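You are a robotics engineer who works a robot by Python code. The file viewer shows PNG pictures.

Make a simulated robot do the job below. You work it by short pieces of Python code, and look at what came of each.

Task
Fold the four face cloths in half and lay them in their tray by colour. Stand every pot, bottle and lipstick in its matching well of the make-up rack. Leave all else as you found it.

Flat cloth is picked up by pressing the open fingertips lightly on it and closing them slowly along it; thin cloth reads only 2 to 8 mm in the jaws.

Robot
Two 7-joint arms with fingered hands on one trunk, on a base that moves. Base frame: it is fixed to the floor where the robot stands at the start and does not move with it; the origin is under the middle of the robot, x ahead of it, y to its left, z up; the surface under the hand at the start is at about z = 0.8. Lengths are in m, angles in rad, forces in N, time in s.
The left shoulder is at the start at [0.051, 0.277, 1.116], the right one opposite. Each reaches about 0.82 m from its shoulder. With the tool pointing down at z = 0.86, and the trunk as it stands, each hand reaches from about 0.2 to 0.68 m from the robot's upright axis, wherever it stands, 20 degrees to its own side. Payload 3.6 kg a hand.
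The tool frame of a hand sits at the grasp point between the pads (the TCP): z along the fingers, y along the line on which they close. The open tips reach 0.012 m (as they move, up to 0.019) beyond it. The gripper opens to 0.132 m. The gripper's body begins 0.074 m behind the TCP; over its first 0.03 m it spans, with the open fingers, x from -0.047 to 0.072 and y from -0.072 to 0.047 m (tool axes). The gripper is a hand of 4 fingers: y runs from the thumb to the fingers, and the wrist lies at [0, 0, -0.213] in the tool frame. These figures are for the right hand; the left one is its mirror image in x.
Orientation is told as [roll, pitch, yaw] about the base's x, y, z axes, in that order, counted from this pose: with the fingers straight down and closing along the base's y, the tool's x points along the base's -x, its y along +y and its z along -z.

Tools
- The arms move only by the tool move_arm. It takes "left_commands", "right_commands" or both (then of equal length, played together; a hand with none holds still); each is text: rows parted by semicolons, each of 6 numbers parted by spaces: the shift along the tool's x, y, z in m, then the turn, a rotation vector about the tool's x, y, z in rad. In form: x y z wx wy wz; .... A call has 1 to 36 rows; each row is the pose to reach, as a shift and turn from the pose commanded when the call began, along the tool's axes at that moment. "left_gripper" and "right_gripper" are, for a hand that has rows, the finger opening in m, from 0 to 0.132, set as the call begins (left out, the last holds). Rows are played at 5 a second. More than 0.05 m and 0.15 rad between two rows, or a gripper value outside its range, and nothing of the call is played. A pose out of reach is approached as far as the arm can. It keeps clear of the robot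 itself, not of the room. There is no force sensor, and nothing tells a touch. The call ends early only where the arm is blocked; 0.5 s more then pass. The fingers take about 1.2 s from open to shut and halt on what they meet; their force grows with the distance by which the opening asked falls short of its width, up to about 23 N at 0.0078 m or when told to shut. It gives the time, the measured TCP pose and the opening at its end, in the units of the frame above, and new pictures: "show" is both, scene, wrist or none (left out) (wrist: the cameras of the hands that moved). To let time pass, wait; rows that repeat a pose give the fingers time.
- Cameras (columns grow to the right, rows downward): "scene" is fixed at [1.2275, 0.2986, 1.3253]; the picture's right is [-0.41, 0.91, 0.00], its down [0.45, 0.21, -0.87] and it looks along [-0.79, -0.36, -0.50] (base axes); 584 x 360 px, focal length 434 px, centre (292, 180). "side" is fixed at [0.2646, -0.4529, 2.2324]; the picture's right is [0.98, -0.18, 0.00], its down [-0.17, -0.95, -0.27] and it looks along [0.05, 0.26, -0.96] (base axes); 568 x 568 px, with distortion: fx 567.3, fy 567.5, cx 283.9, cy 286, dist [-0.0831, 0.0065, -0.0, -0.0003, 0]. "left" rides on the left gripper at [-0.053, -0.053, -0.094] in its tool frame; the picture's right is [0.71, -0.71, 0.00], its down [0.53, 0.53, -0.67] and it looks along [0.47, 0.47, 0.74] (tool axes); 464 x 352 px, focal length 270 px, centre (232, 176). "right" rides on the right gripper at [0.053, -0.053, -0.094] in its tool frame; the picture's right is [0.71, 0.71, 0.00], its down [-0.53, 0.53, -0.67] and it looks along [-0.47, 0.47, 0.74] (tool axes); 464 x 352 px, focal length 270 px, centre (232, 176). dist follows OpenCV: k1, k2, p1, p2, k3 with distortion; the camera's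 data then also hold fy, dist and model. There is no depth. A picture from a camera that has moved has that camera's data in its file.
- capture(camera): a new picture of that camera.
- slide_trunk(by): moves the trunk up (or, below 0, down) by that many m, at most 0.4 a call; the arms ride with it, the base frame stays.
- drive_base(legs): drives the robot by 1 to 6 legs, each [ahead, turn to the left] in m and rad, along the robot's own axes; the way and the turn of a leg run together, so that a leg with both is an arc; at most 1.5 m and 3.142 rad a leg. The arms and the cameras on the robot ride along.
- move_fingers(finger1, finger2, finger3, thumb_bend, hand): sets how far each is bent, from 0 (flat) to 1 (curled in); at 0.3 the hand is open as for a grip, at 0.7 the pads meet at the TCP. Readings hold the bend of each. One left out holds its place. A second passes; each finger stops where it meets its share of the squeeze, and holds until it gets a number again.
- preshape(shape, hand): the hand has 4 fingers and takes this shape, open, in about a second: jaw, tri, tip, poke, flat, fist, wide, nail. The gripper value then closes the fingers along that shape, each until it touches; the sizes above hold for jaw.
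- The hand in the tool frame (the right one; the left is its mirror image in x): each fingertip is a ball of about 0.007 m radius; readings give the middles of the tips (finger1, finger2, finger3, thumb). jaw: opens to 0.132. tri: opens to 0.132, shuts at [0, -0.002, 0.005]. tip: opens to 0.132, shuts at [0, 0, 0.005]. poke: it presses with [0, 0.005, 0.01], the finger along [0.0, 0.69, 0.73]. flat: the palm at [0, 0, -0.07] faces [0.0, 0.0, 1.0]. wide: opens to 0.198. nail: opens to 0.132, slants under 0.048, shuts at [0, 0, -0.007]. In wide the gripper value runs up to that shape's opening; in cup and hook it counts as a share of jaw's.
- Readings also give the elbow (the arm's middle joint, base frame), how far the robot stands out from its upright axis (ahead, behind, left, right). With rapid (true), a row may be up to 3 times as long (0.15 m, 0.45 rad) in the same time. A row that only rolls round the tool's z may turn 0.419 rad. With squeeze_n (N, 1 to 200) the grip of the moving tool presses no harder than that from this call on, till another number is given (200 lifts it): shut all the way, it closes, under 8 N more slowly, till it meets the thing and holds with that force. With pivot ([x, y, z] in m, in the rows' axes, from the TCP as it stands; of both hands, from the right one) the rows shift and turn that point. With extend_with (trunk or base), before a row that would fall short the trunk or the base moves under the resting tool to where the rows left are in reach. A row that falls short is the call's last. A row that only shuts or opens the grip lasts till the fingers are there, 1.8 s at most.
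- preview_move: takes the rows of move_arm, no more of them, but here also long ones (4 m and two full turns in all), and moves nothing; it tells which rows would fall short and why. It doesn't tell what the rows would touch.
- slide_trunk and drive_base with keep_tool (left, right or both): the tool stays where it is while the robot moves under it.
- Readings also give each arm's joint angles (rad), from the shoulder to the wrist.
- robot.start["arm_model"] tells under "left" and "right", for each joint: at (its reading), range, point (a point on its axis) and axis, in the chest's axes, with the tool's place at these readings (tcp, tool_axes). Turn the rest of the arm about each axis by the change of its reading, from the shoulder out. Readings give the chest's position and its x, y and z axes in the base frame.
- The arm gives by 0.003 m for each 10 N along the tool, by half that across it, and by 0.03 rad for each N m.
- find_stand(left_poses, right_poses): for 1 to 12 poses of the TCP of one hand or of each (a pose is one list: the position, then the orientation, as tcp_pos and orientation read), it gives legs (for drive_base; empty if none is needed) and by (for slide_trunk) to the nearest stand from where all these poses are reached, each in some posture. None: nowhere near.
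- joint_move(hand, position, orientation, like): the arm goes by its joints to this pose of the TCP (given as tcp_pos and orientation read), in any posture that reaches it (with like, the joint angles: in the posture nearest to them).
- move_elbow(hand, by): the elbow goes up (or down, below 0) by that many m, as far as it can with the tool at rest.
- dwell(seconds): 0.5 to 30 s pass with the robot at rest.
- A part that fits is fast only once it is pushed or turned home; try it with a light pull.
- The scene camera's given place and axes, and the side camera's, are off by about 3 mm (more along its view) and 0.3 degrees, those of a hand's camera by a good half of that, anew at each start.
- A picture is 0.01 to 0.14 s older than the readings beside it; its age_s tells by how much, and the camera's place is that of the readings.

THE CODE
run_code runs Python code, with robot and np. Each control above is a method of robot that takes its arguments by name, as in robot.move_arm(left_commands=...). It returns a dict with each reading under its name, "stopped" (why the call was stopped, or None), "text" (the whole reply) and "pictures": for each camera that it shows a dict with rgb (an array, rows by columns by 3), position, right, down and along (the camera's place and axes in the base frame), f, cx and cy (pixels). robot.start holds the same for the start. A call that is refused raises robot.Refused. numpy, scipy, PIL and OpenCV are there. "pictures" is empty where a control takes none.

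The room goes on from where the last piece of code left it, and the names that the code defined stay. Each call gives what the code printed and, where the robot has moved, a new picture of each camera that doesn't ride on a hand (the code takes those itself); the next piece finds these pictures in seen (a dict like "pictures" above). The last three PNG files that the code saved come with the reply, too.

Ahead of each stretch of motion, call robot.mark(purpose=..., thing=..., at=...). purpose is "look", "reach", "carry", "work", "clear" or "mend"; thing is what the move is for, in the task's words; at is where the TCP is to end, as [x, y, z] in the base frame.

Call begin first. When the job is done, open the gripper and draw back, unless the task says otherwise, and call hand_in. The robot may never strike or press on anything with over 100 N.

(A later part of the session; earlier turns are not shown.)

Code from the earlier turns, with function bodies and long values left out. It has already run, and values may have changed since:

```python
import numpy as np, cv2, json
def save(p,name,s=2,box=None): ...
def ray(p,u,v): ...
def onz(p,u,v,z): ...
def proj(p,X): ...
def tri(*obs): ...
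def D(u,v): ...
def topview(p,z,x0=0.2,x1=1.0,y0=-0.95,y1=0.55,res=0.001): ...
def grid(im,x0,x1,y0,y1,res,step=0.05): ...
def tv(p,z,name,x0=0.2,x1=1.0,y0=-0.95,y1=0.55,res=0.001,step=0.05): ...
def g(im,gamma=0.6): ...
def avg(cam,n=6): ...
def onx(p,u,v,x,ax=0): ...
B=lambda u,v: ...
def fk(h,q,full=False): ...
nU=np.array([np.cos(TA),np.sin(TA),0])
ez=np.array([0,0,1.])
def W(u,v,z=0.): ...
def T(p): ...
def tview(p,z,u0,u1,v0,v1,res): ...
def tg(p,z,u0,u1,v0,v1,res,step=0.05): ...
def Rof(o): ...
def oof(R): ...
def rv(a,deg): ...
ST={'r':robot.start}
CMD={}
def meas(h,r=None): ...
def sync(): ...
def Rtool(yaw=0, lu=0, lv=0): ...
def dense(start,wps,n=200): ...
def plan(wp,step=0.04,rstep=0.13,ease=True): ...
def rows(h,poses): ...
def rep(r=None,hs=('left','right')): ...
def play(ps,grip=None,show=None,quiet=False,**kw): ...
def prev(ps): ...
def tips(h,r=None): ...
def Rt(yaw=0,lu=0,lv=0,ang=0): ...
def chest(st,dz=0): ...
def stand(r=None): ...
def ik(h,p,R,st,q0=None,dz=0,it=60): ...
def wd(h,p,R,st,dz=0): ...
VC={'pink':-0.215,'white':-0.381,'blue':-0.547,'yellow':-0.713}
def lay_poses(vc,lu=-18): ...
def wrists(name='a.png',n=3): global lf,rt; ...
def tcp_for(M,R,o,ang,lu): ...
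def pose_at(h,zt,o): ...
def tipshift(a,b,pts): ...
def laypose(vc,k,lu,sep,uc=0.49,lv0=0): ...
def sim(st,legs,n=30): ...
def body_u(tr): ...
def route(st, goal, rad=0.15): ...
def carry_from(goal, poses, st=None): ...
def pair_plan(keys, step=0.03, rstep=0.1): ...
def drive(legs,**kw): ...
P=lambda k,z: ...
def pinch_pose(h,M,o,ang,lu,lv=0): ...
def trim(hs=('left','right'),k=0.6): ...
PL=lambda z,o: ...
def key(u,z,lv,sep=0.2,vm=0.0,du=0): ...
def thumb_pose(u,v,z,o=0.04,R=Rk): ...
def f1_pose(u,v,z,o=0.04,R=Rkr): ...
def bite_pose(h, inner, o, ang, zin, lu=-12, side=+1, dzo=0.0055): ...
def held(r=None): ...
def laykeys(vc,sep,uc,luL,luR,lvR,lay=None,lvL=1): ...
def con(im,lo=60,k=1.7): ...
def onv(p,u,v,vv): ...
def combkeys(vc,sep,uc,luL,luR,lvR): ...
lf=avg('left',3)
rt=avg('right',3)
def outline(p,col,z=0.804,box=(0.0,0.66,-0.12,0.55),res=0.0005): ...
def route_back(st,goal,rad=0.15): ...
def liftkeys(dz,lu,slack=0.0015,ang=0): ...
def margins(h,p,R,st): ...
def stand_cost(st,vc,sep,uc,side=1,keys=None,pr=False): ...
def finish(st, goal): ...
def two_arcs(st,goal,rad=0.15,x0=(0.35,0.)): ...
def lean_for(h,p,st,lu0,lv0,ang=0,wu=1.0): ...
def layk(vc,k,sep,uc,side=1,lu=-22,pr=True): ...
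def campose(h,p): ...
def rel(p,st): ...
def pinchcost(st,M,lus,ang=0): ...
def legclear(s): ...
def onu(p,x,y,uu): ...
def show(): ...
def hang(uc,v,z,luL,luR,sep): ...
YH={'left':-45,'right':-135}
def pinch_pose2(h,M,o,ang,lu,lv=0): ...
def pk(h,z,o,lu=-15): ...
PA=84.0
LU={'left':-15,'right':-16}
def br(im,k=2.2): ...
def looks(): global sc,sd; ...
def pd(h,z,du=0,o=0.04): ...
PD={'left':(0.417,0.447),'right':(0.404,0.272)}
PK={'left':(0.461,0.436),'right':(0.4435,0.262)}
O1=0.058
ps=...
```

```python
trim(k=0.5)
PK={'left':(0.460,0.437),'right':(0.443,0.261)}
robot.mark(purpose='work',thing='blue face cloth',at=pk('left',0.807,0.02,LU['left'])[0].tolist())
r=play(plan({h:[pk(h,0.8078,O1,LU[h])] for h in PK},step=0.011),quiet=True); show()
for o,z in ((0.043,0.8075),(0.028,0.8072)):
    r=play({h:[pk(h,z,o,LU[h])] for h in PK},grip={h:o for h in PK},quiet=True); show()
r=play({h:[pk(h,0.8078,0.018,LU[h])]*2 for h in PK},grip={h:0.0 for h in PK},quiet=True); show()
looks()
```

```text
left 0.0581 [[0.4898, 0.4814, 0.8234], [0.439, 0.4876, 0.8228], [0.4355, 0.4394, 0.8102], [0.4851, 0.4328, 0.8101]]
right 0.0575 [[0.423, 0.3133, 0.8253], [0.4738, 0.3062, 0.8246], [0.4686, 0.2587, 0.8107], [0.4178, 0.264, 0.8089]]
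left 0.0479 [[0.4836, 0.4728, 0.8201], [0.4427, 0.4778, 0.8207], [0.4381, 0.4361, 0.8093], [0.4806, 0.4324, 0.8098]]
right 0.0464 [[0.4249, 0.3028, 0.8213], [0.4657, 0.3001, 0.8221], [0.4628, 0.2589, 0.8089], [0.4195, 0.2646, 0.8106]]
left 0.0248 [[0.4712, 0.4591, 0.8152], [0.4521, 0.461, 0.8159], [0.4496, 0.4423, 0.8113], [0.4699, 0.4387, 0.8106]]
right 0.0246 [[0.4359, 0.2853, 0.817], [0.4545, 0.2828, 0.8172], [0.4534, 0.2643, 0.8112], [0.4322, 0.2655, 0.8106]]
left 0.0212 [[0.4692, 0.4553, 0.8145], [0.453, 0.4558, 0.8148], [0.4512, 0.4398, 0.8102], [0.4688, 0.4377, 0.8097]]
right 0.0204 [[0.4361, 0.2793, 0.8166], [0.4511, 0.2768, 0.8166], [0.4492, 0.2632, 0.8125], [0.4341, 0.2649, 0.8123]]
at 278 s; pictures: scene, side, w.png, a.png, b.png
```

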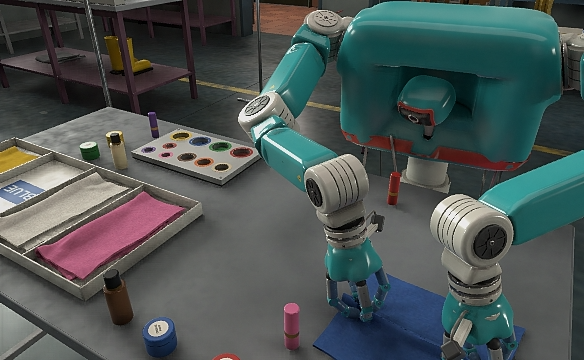

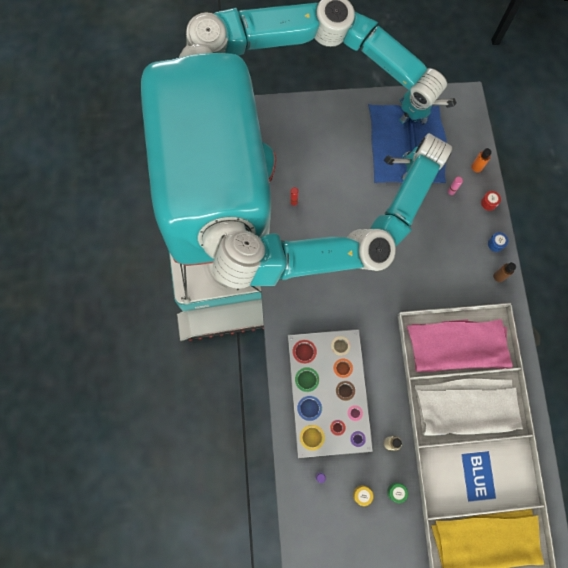

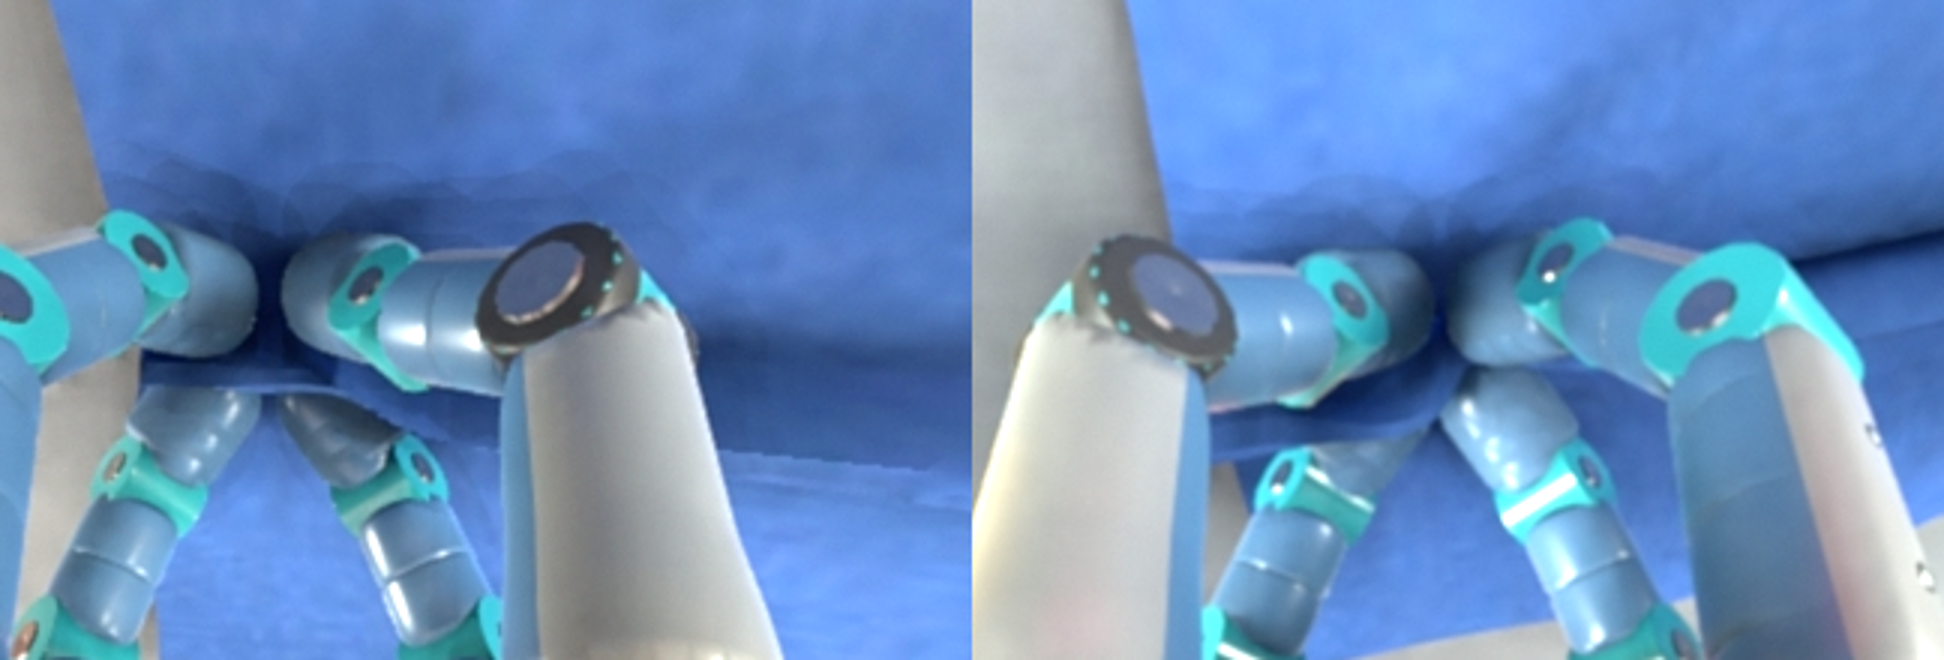

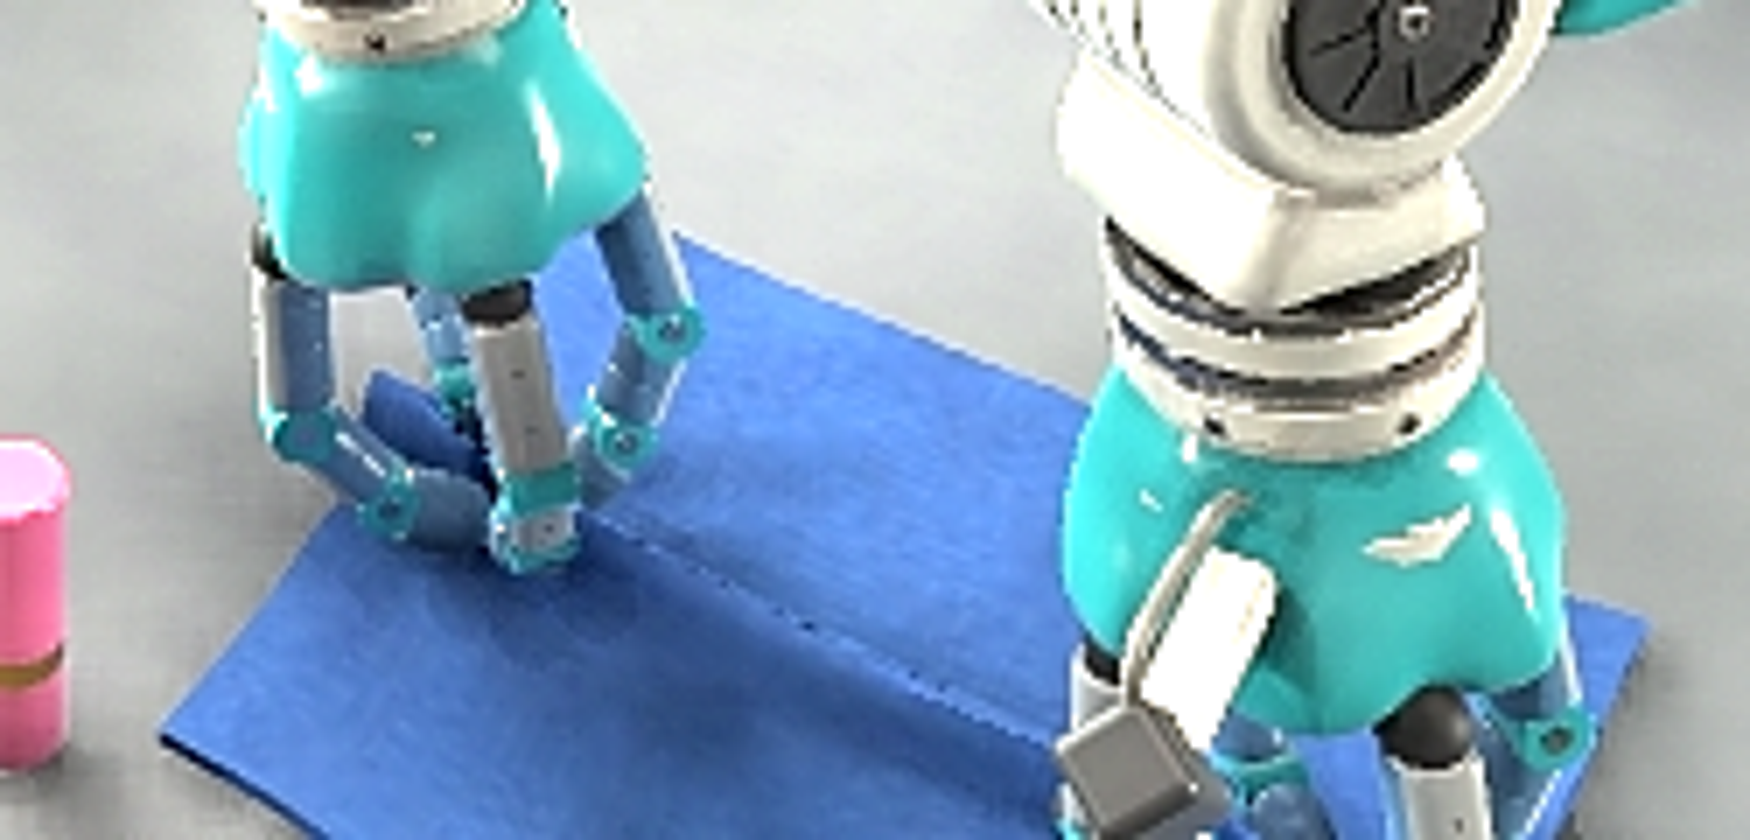

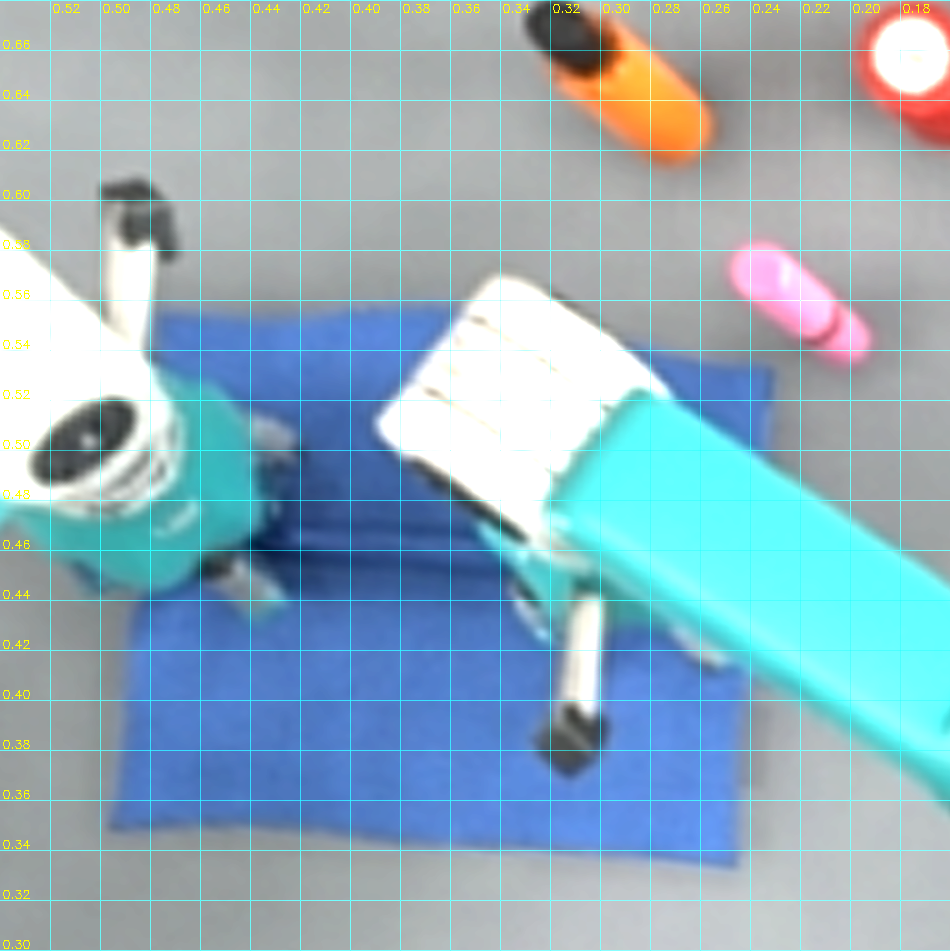

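```python
sep=float(np.linalg.norm(CMD['left'][0]-CMD['right'][0]))-0.003; print(sep)
vc=VC['blue']; res=[]
for hd in (-12,-16,-20,-24,-28):
    for v0 in np.arange(-0.54,-0.39,0.02):
        s=np.array([-0.125,v0,hd]); lc=legclear(s)
        if lc>0.02: res.append((round(stand_cost(s,vc,sep,0.49,-1,keys=[(0.10,0.927,-8),(0.045,0.893,-5),(-0.04,0.83,-8)])),s.round(3).tolist(),round(lc,3)))
res.sort(); print(res[:12])
def hang2(c,z,ang,luL,luR,sep):
    e=rv(ez,ang)@nU; m=W(c[0],c[1],z)
    return {'left':(m+e*sep/2,Rt(YH['left'],luL,0,ang)),'right':(m-e*sep/2,Rt(YH['right'],luR,0,ang))}
c0=T((CMD['left'][0]+CMD['right'][0])/2); print(c0)
keys=[hang2(c0,0.865,84,-15,-16,sep),hang2(c0-[0.005,0,0],0.94,84,-16,-16,sep),hang2((0.44,0.35),1.0,70,-18,-18,sep),hang2((0.455,0.37),1.02,48,-20,-20,sep),hang2((0.462,0.385),1.02,26,-22,-22,sep)]
for k in keys: print([np.round(margins(h,*k[h],stand()),3) for h in k])
ps=pair_plan(keys,0.03,0.11); print(len(ps['left'])); t=prev(ps)['text']
```

```text
0.17395605068325823
[(221, [-0.125, -0.46, -20.0], 0.028), (230, [-0.125, -0.44, -24.0], 0.034), (259, [-0.125, -0.42, -24.0], 0.054), (267, [-0.125, -0.4, -28.0], 0.07), (287, [-0.125, -0.42, -28.0], 0.052), (297, [-0.125, -0.44, -20.0], 0.047), (377, [-0.125, -0.4, -24.0], 0.074), (380, [-0.125, -0.46, -16.0], 0.036), (387, [-0.125, -0.44, -28.0], 0.037), (467, [-0.125, -0.42, -20.0], 0.066), (511, [-0.125, -0.48, -12.0], 0.033), (574, [-0.125, -0.46, -28.0], 0.026)]
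[0.4525 0.3585 0.8156]
[array([0.032, 0.096]), array([0.042, 0.079])]
[array([0.038, 0.099]), array([0.047, 0.081])]
[array([0.031, 0.085]), array([0.081, 0.099])]
[array([0.014, 0.073]), array([0.085, 0.073])]
[array([0.012, 0.074]), array([0.073, 0.033])]
15
every row is in reach
left fingertips at the last pose, as now bent (base frame): [[0.869, 0.335, 1.021], [0.864, 0.351, 1.021], [0.849, 0.345, 1.014], [0.854, 0.328, 1.014]]
right fingertips at the last pose, as now bent (base frame): [[0.7, 0.29, 1.021], [0.705, 0.276, 1.021], [0.692, 0.27, 1.015], [0.687, 0.285, 1.015]]
at 278 s; pictures: scene, side
```

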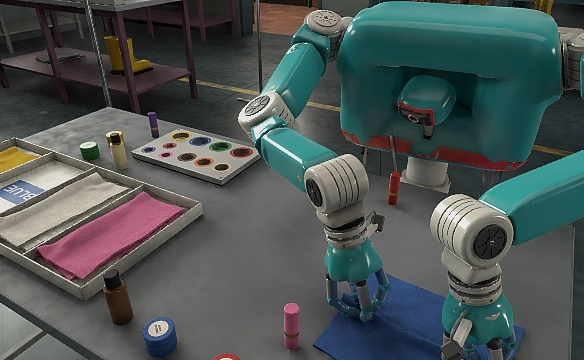

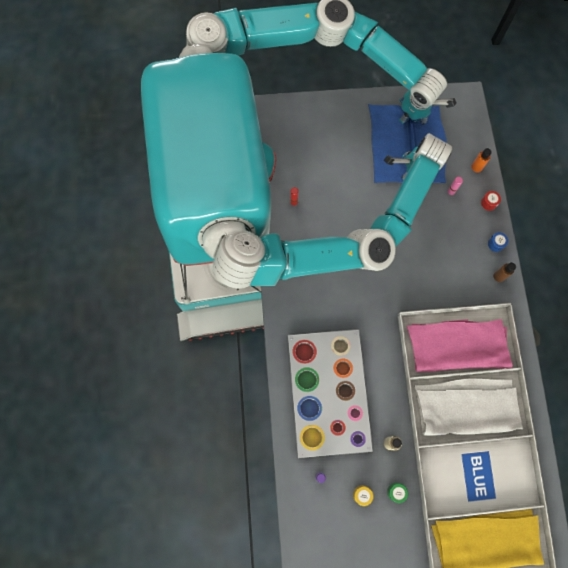

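```python
keys=[hang2(c0,0.865,84,-15,-16,sep),hang2(c0-[0.003,0,0],0.94,84,-16,-16,sep),hang2((0.445,0.352),1.0,70,-18,-18,sep),hang2((0.455,0.348),1.022,48,-20,-20,sep),hang2((0.462,0.345),1.022,29,-22,-22,sep)]
ps=pair_plan(keys,0.027,0.10); t=prev(ps)['text']; assert t.startswith('every')
robot.mark(purpose='work',thing='blue face cloth',at=keys[-1]['left'][0].tolist())
r=play(ps); print(held())
wrists('w.png',2); save(np.concatenate([br(lf['rgb'],1.6),br(rt['rgb'],1.6)],1),'w.png',2)
sc=avg('scene',3); save(br(sc['rgb'],1.8),'a.png',6,(320,150,560,340))
```

```text
every row is in reach
left fingertips at the last pose, as now bent (base frame): [[0.864, 0.3, 1.023], [0.857, 0.315, 1.023], [0.843, 0.309, 1.016], [0.849, 0.293, 1.016]]
right fingertips at the last pose, as now bent (base frame): [[0.697, 0.246, 1.023], [0.703, 0.232, 1.023], [0.69, 0.226, 1.017], [0.684, 0.24, 1.017]]
left uvz [0.5373 0.3857 1.0209] err mm [-0.7325 -1.4835 -1.1   ] rot 0.003 open 0.0186 q [ 1.84  0.39 -1.38  0.75 -1.7   1.52 -1.2 ] elb [0.22 0.5  1.19]
right uvz [0.3851 0.3021 1.0215] err mm [-0.8433 -0.683  -0.5   ] rot 0.000 open 0.0197 q [ 1.55  0.3  -0.82  1.48  1.12 -1.79  1.69] elb [0.27 0.   1.1 ]
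t 282.1 stopped None
True
at 284 s; pictures: scene, side, w.png, a.png
```

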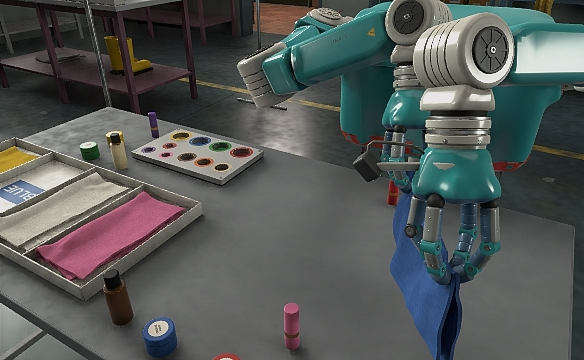

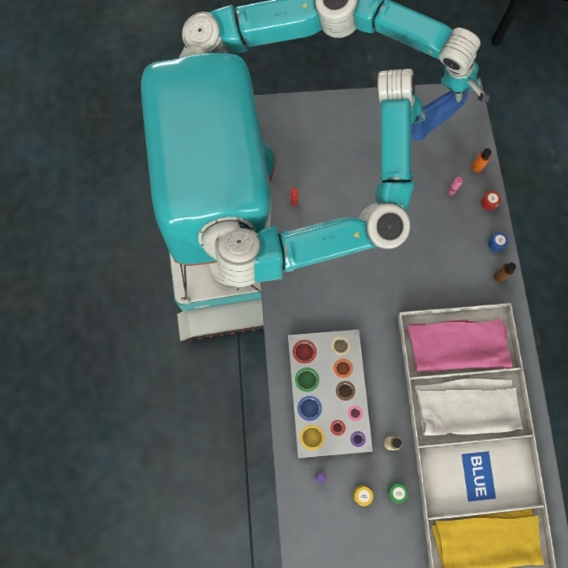

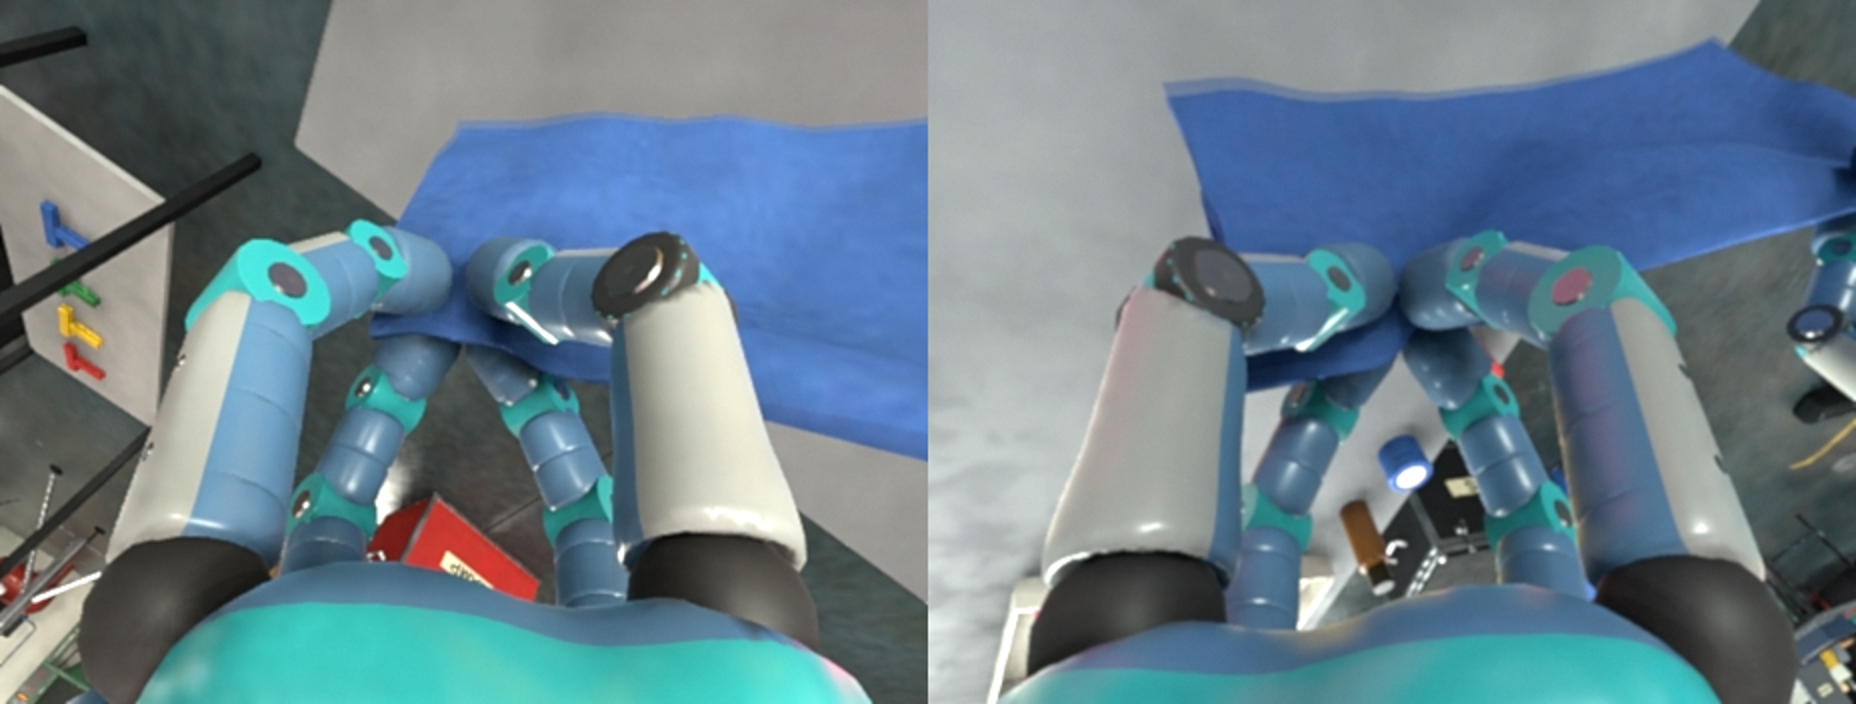

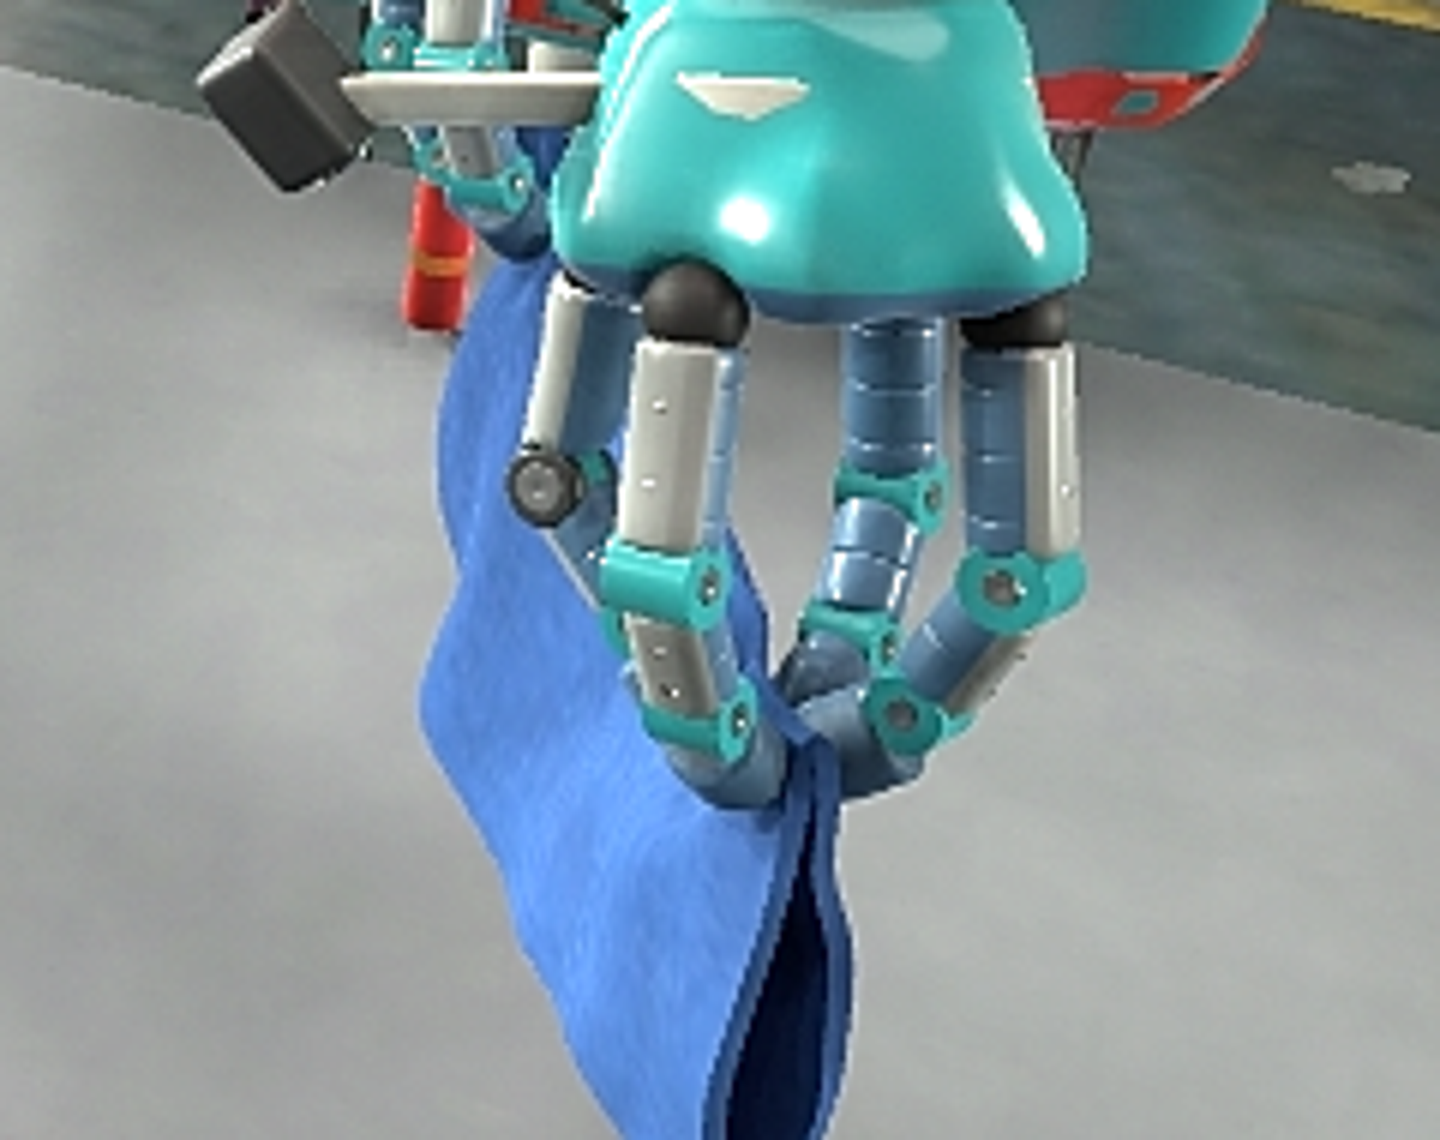

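```python
goal=np.array([-0.125,-0.43,-24.])
robot.mark(purpose='carry',thing='blue face cloth',at=W(0.58,vc-0.1,0.93).tolist())
lg=[[-0.21,0.0],[0.04,-1.63]]
S=sim(stand(),lg); print(S[[29,59]].round(3),min(legclear(s+[0.06,0.02,0]) for s in S[30:]))
drive(lg); assert held()
l2=finish(stand(),goal+[0.018,0.047,0]); print(np.round(l2,3),sim(stand(),l2)[[29,59]].round(3))
wrists('w.png',1); save(br(avg('scene',2)['rgb'],1.5),'a.png',5,(160,0,400,180))
```

```text
[[ -0.322   0.207   5.012]
 [ -0.296   0.184 -88.38 ]] 0.044592768235395194
stand [ -0.2214   0.1844 -83.2803] stopped None t 289.9 chest [0.0821, 0.1692, 1.0947]
[[0.494 0.   ]
 [0.1   1.035]] [[ -0.164  -0.306 -83.28 ]
 [ -0.107  -0.383 -24.   ]]
at 291 s; pictures: scene, side, w.png, a.png
```

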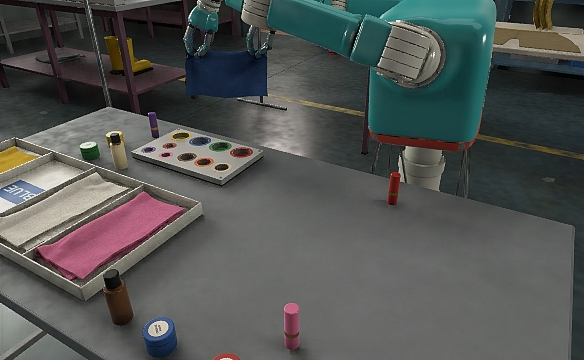

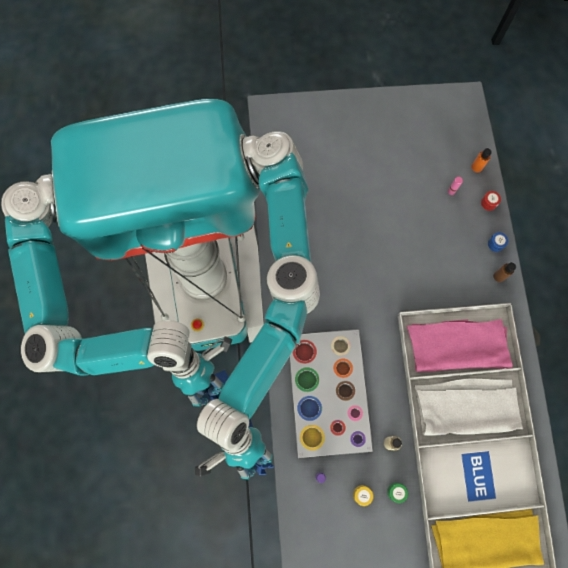

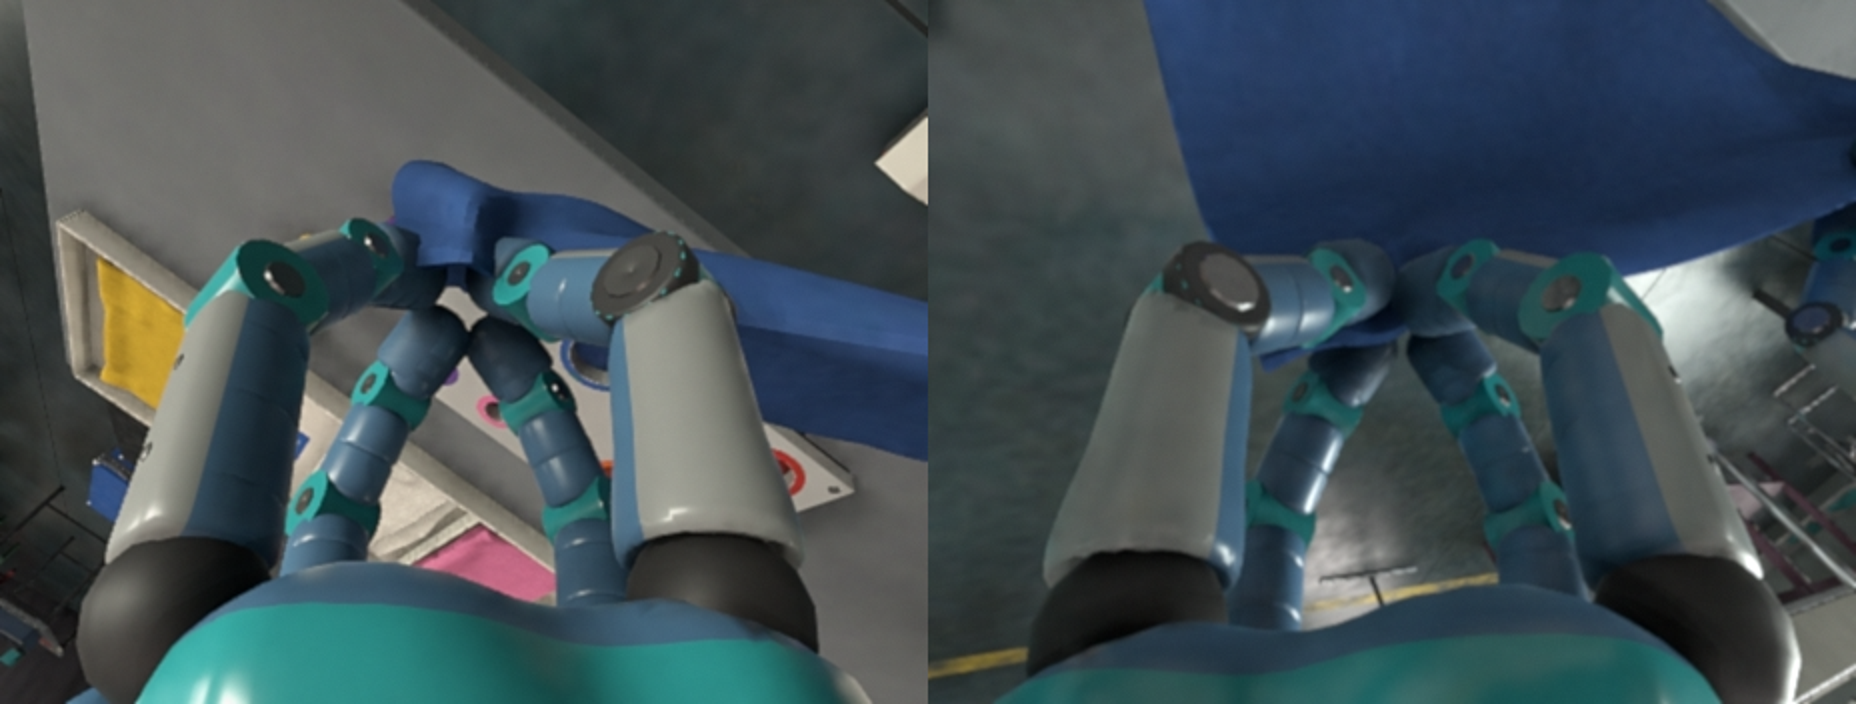

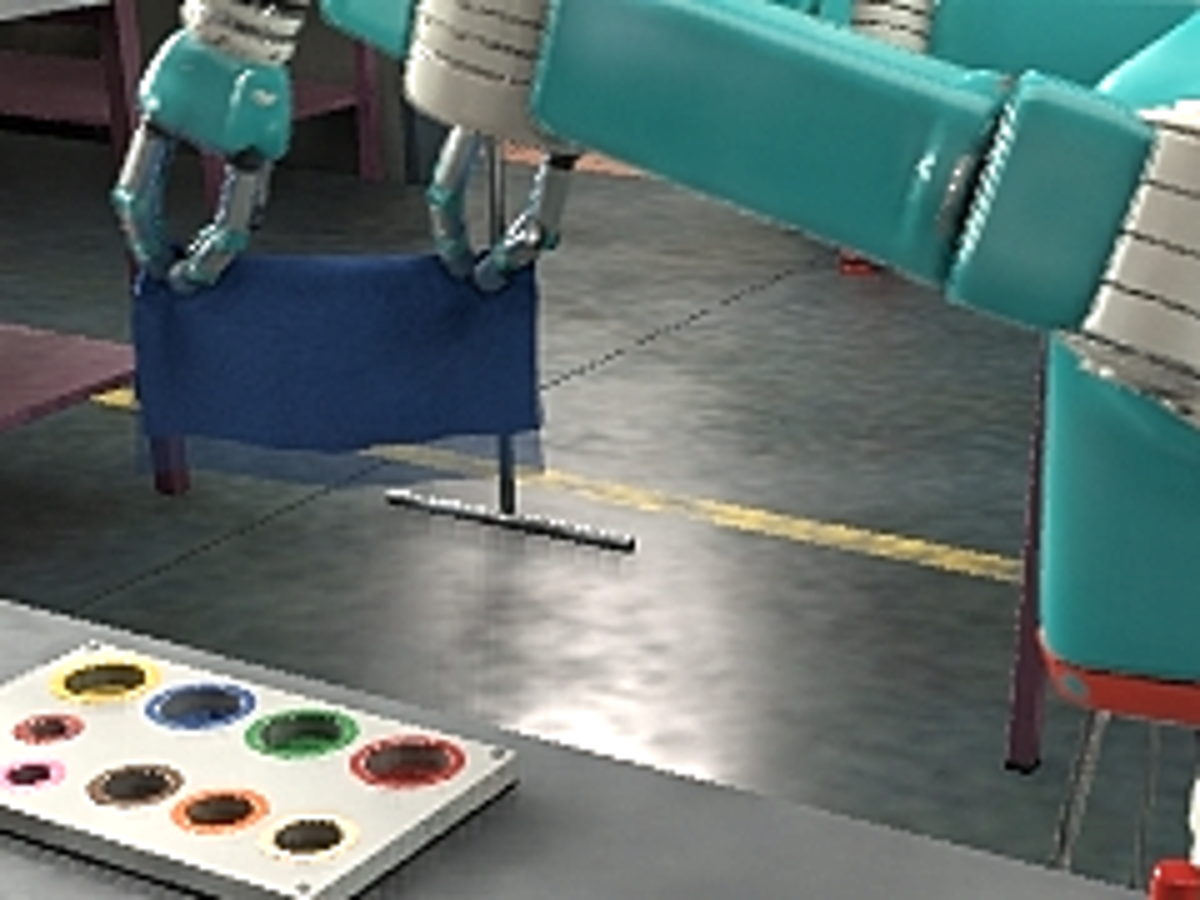

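```python
r=ST['r']
for h in PK: print(h,r[h+'_opening'],r[h+'_bend'],r[h+'_fingertips'])
wrists('w.png',1); save(np.concatenate([br(lf['rgb'],1.8)[40:260,140:464],br(rt['rgb'],2.2)[40:260,80:404]],1),'w.png',3)
save(br(avg('scene',4)['rgb'],1.8),'a.png',10,(175,15,285,110))
```

```text
left 0.0186 [0.67, 0.72, 0.68, 0.65] [[-0.0126, -0.0007, 0.0042], [-0.0005, 0.0061, 0.0011], [0.0123, -0.0004, 0.0031], [-0.0002, -0.0113, 0.0033]]
right 0.0152 [0.71, 0.67, 0.7, 0.65] [[0.007, 0.0003, 0.0007], [-0.0005, 0.0124, 0.0041], [-0.0093, -0.0002, 0.003], [-0.0001, -0.0121, 0.0043]]
at 295 s; pictures: w.png, a.png
```

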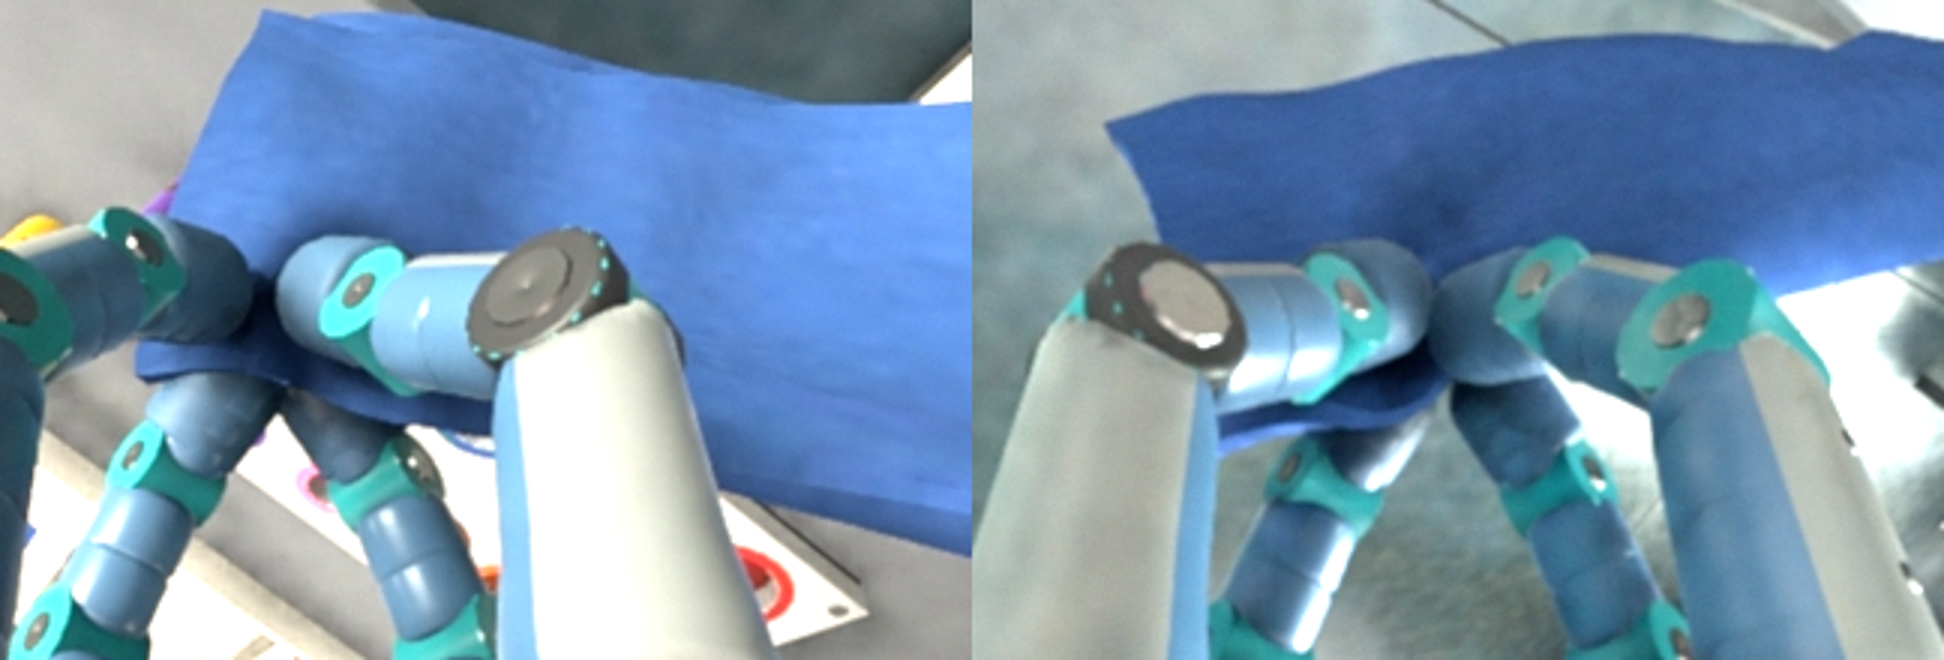

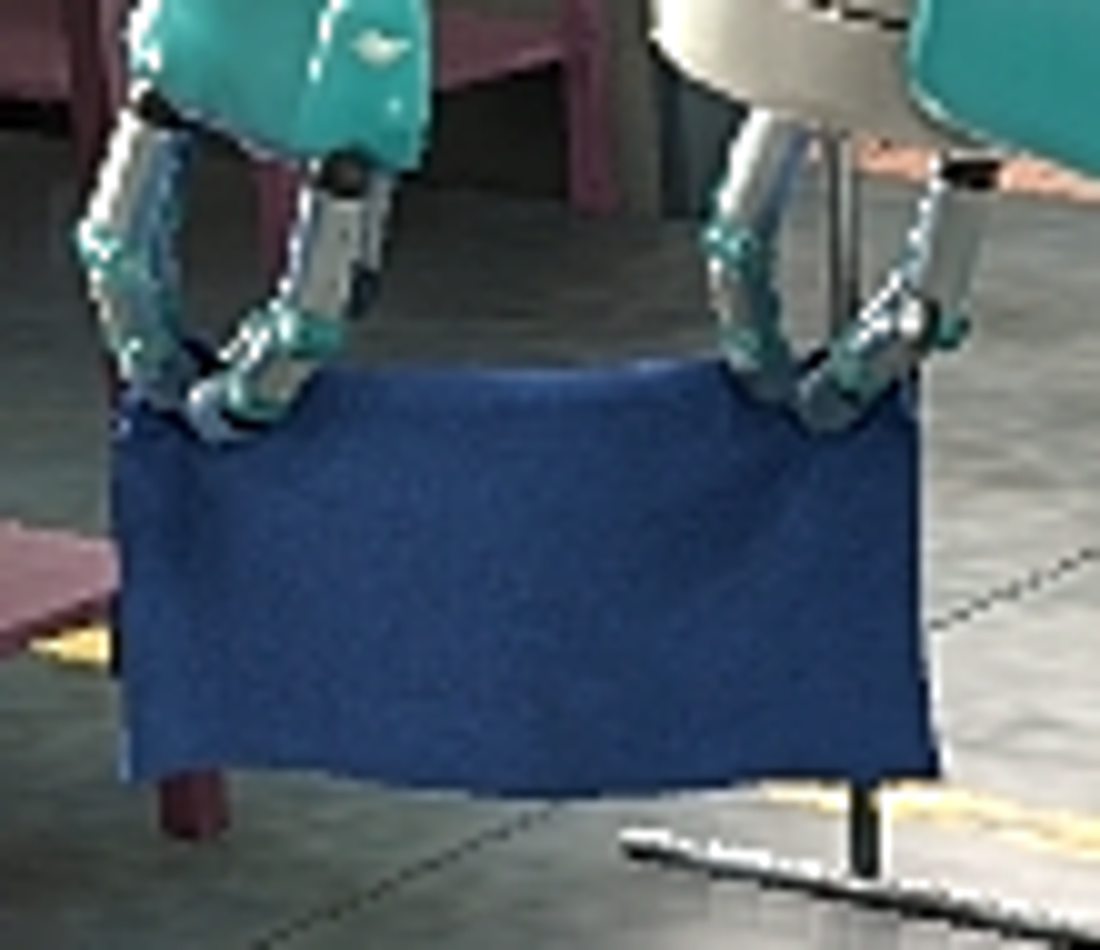

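```python
l2=two_arcs(stand(),goal+[0.02,0.048,0],0.135); print(np.round(l2,3),sim(stand(),l2)[[14,29,59]].round(3))
drive([l2[0]]); assert held()
st=stand(); t3=np.radians(goal[2]-st[2]); best=None
for a in np.arange(0.08,0.22,0.005):
    e=sim(st,[[a,t3]])[-1]+[-0.02,-0.048,0]; c=(e[0]-goal[0])**2*3+(e[1]-goal[1])**2
    if best is None or c<best[0]: best=(c,a,e)
print(best,legclear(best[2]))
drive([[float(best[1]),float(t3)]]); assert held(); print(legclear(stand()),{h:T(CMD[h][0]).round(3) for h in CMD})
def layk(vc,k,sep,uc,side=1,lu=-22,pr=True):
    dv,z,lv=k; out={}
    for h,u in (('left',uc+sep/2),('right',uc-sep/2)):
        p=W(u,vc+side*dv,z); x,f=lean_for(h,p,stand(),lu,side*lv); out[h]=(p,Rt(YH[h],x[0],x[1]))
        if pr: print(h,dv,z,x.round(0),end=' | ')
    if pr: print()
    return out
uc=0.496
KY=[(0.097,0.98,-8),(0.102,0.932,-10),(0.072,0.914,-6),(0.045,0.896,-5),(0.01,0.872,-8),(-0.018,0.853,-10),(-0.035,0.839,-10),(-0.038,0.829,-10)]
K=[layk(vc,k,sep,uc,-1) for k in KY]; ps=pair_plan(K,0.03); prev(ps);
```

```text
[[ 0.451 -0.073]
 [ 0.149  1.107]] [[ -0.199  -0.04  -85.359]
 [ -0.185  -0.265 -87.437]
 [ -0.105  -0.382 -24.   ]]
stand [ -0.1811  -0.2624 -87.4629] stopped None t 297.9 chest [0.072, -0.2814, 1.0943]
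(np.float64(3.9656588059667064e-05), np.float64(0.14500000000000007), array([ -0.1236,  -0.4242, -24.    ])) 0.04931959184438921
stand [ -0.1268  -0.4204 -24.2084] stopped None t 301.9 chest [0.1237, -0.4412, 1.0943]
0.0530911075021512 {'left': array([ 0.518, -0.594,  1.022]), 'right': array([ 0.345, -0.594,  1.022])}
left 0.097 0.98 [-29.  22.] | right 0.097 0.98 [-22.   8.] | 
left 0.102 0.932 [-29.  24.] | right 0.102 0.932 [-22.  10.] | 
left 0.072 0.914 [-28.  16.] | right 0.072 0.914 [-22.   6.] | 
left 0.045 0.896 [-25.  11.] | right 0.045 0.896 [-22.   5.] | 
left 0.01 0.872 [-22.   8.] | right 0.01 0.872 [-22.   8.] | 
left -0.018 0.853 [-22.  10.] | right -0.018 0.853 [-25.   3.] | 
left -0.035 0.839 [-22.  10.] | right -0.035 0.839 [-27.  -1.] | 
left -0.038 0.829 [-22.  10.] | right -0.038 0.829 [-27.  -2.] | 
every row is in reach
left fingertips at the last pose, as now bent (base frame): [[0.819, -0.603, 0.831], [0.816, -0.588, 0.829], [0.805, -0.587, 0.823], [0.801, -0.603, 0.825]]
right fingertips at the last pose, as now bent (base frame): [[0.645, -0.569, 0.83], [0.645, -0.583, 0.829], [0.632, -0.581, 0.823], [0.633, -0.566, 0.823]]
at 302 s; pictures: scene, side
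```

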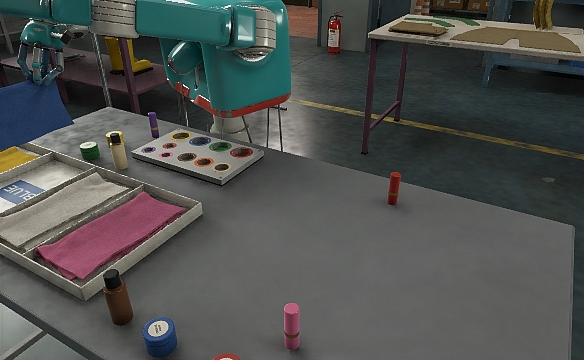

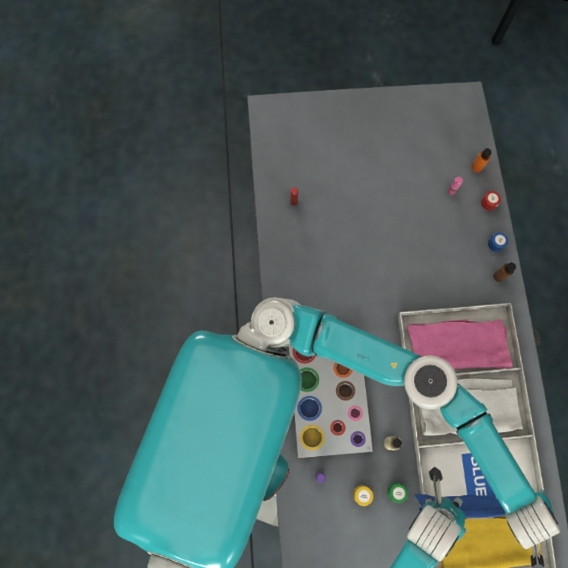

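```python
ps=pair_plan(K[:2],0.028); t=prev(ps)['text']; assert t.startswith('every')
play(ps); print(held())
wrists('w.png',1); save(np.concatenate([br(lf['rgb'],1.3),br(rt['rgb'],1.3)],1),'w.png',2); save(br(avg('scene',2)['rgb'],1.3),'a.png',6,(0,60,160,220))
```

```text
every row is in reach
left fingertips at the last pose, as now bent (base frame): [[0.805, -0.742, 0.937], [0.802, -0.728, 0.931], [0.791, -0.728, 0.924], [0.788, -0.743, 0.93]]
right fingertips at the last pose, as now bent (base frame): [[0.631, -0.708, 0.931], [0.631, -0.722, 0.933], [0.617, -0.721, 0.929], [0.618, -0.707, 0.925]]
left uvz [ 0.5854 -0.6503  0.9308] err mm [ 2.3901 -1.2677 -1.2   ] rot 0.002 open 0.0182 q [ 1.62  0.35 -1.36  0.66 -1.8   0.94 -1.09] elb [ 0.31 -0.34  1.11]
right uvz [ 0.4091 -0.6483  0.9345] err mm [0.0757 0.735  2.5   ] rot 0.002 open 0.0148 q [ 1.49  0.24 -0.98  1.2   0.94 -1.61  1.46] elb [ 0.1  -0.79  1.07]
t 307.5 stopped None
True
at 309 s; pictures: scene, side, w.png, a.png
```

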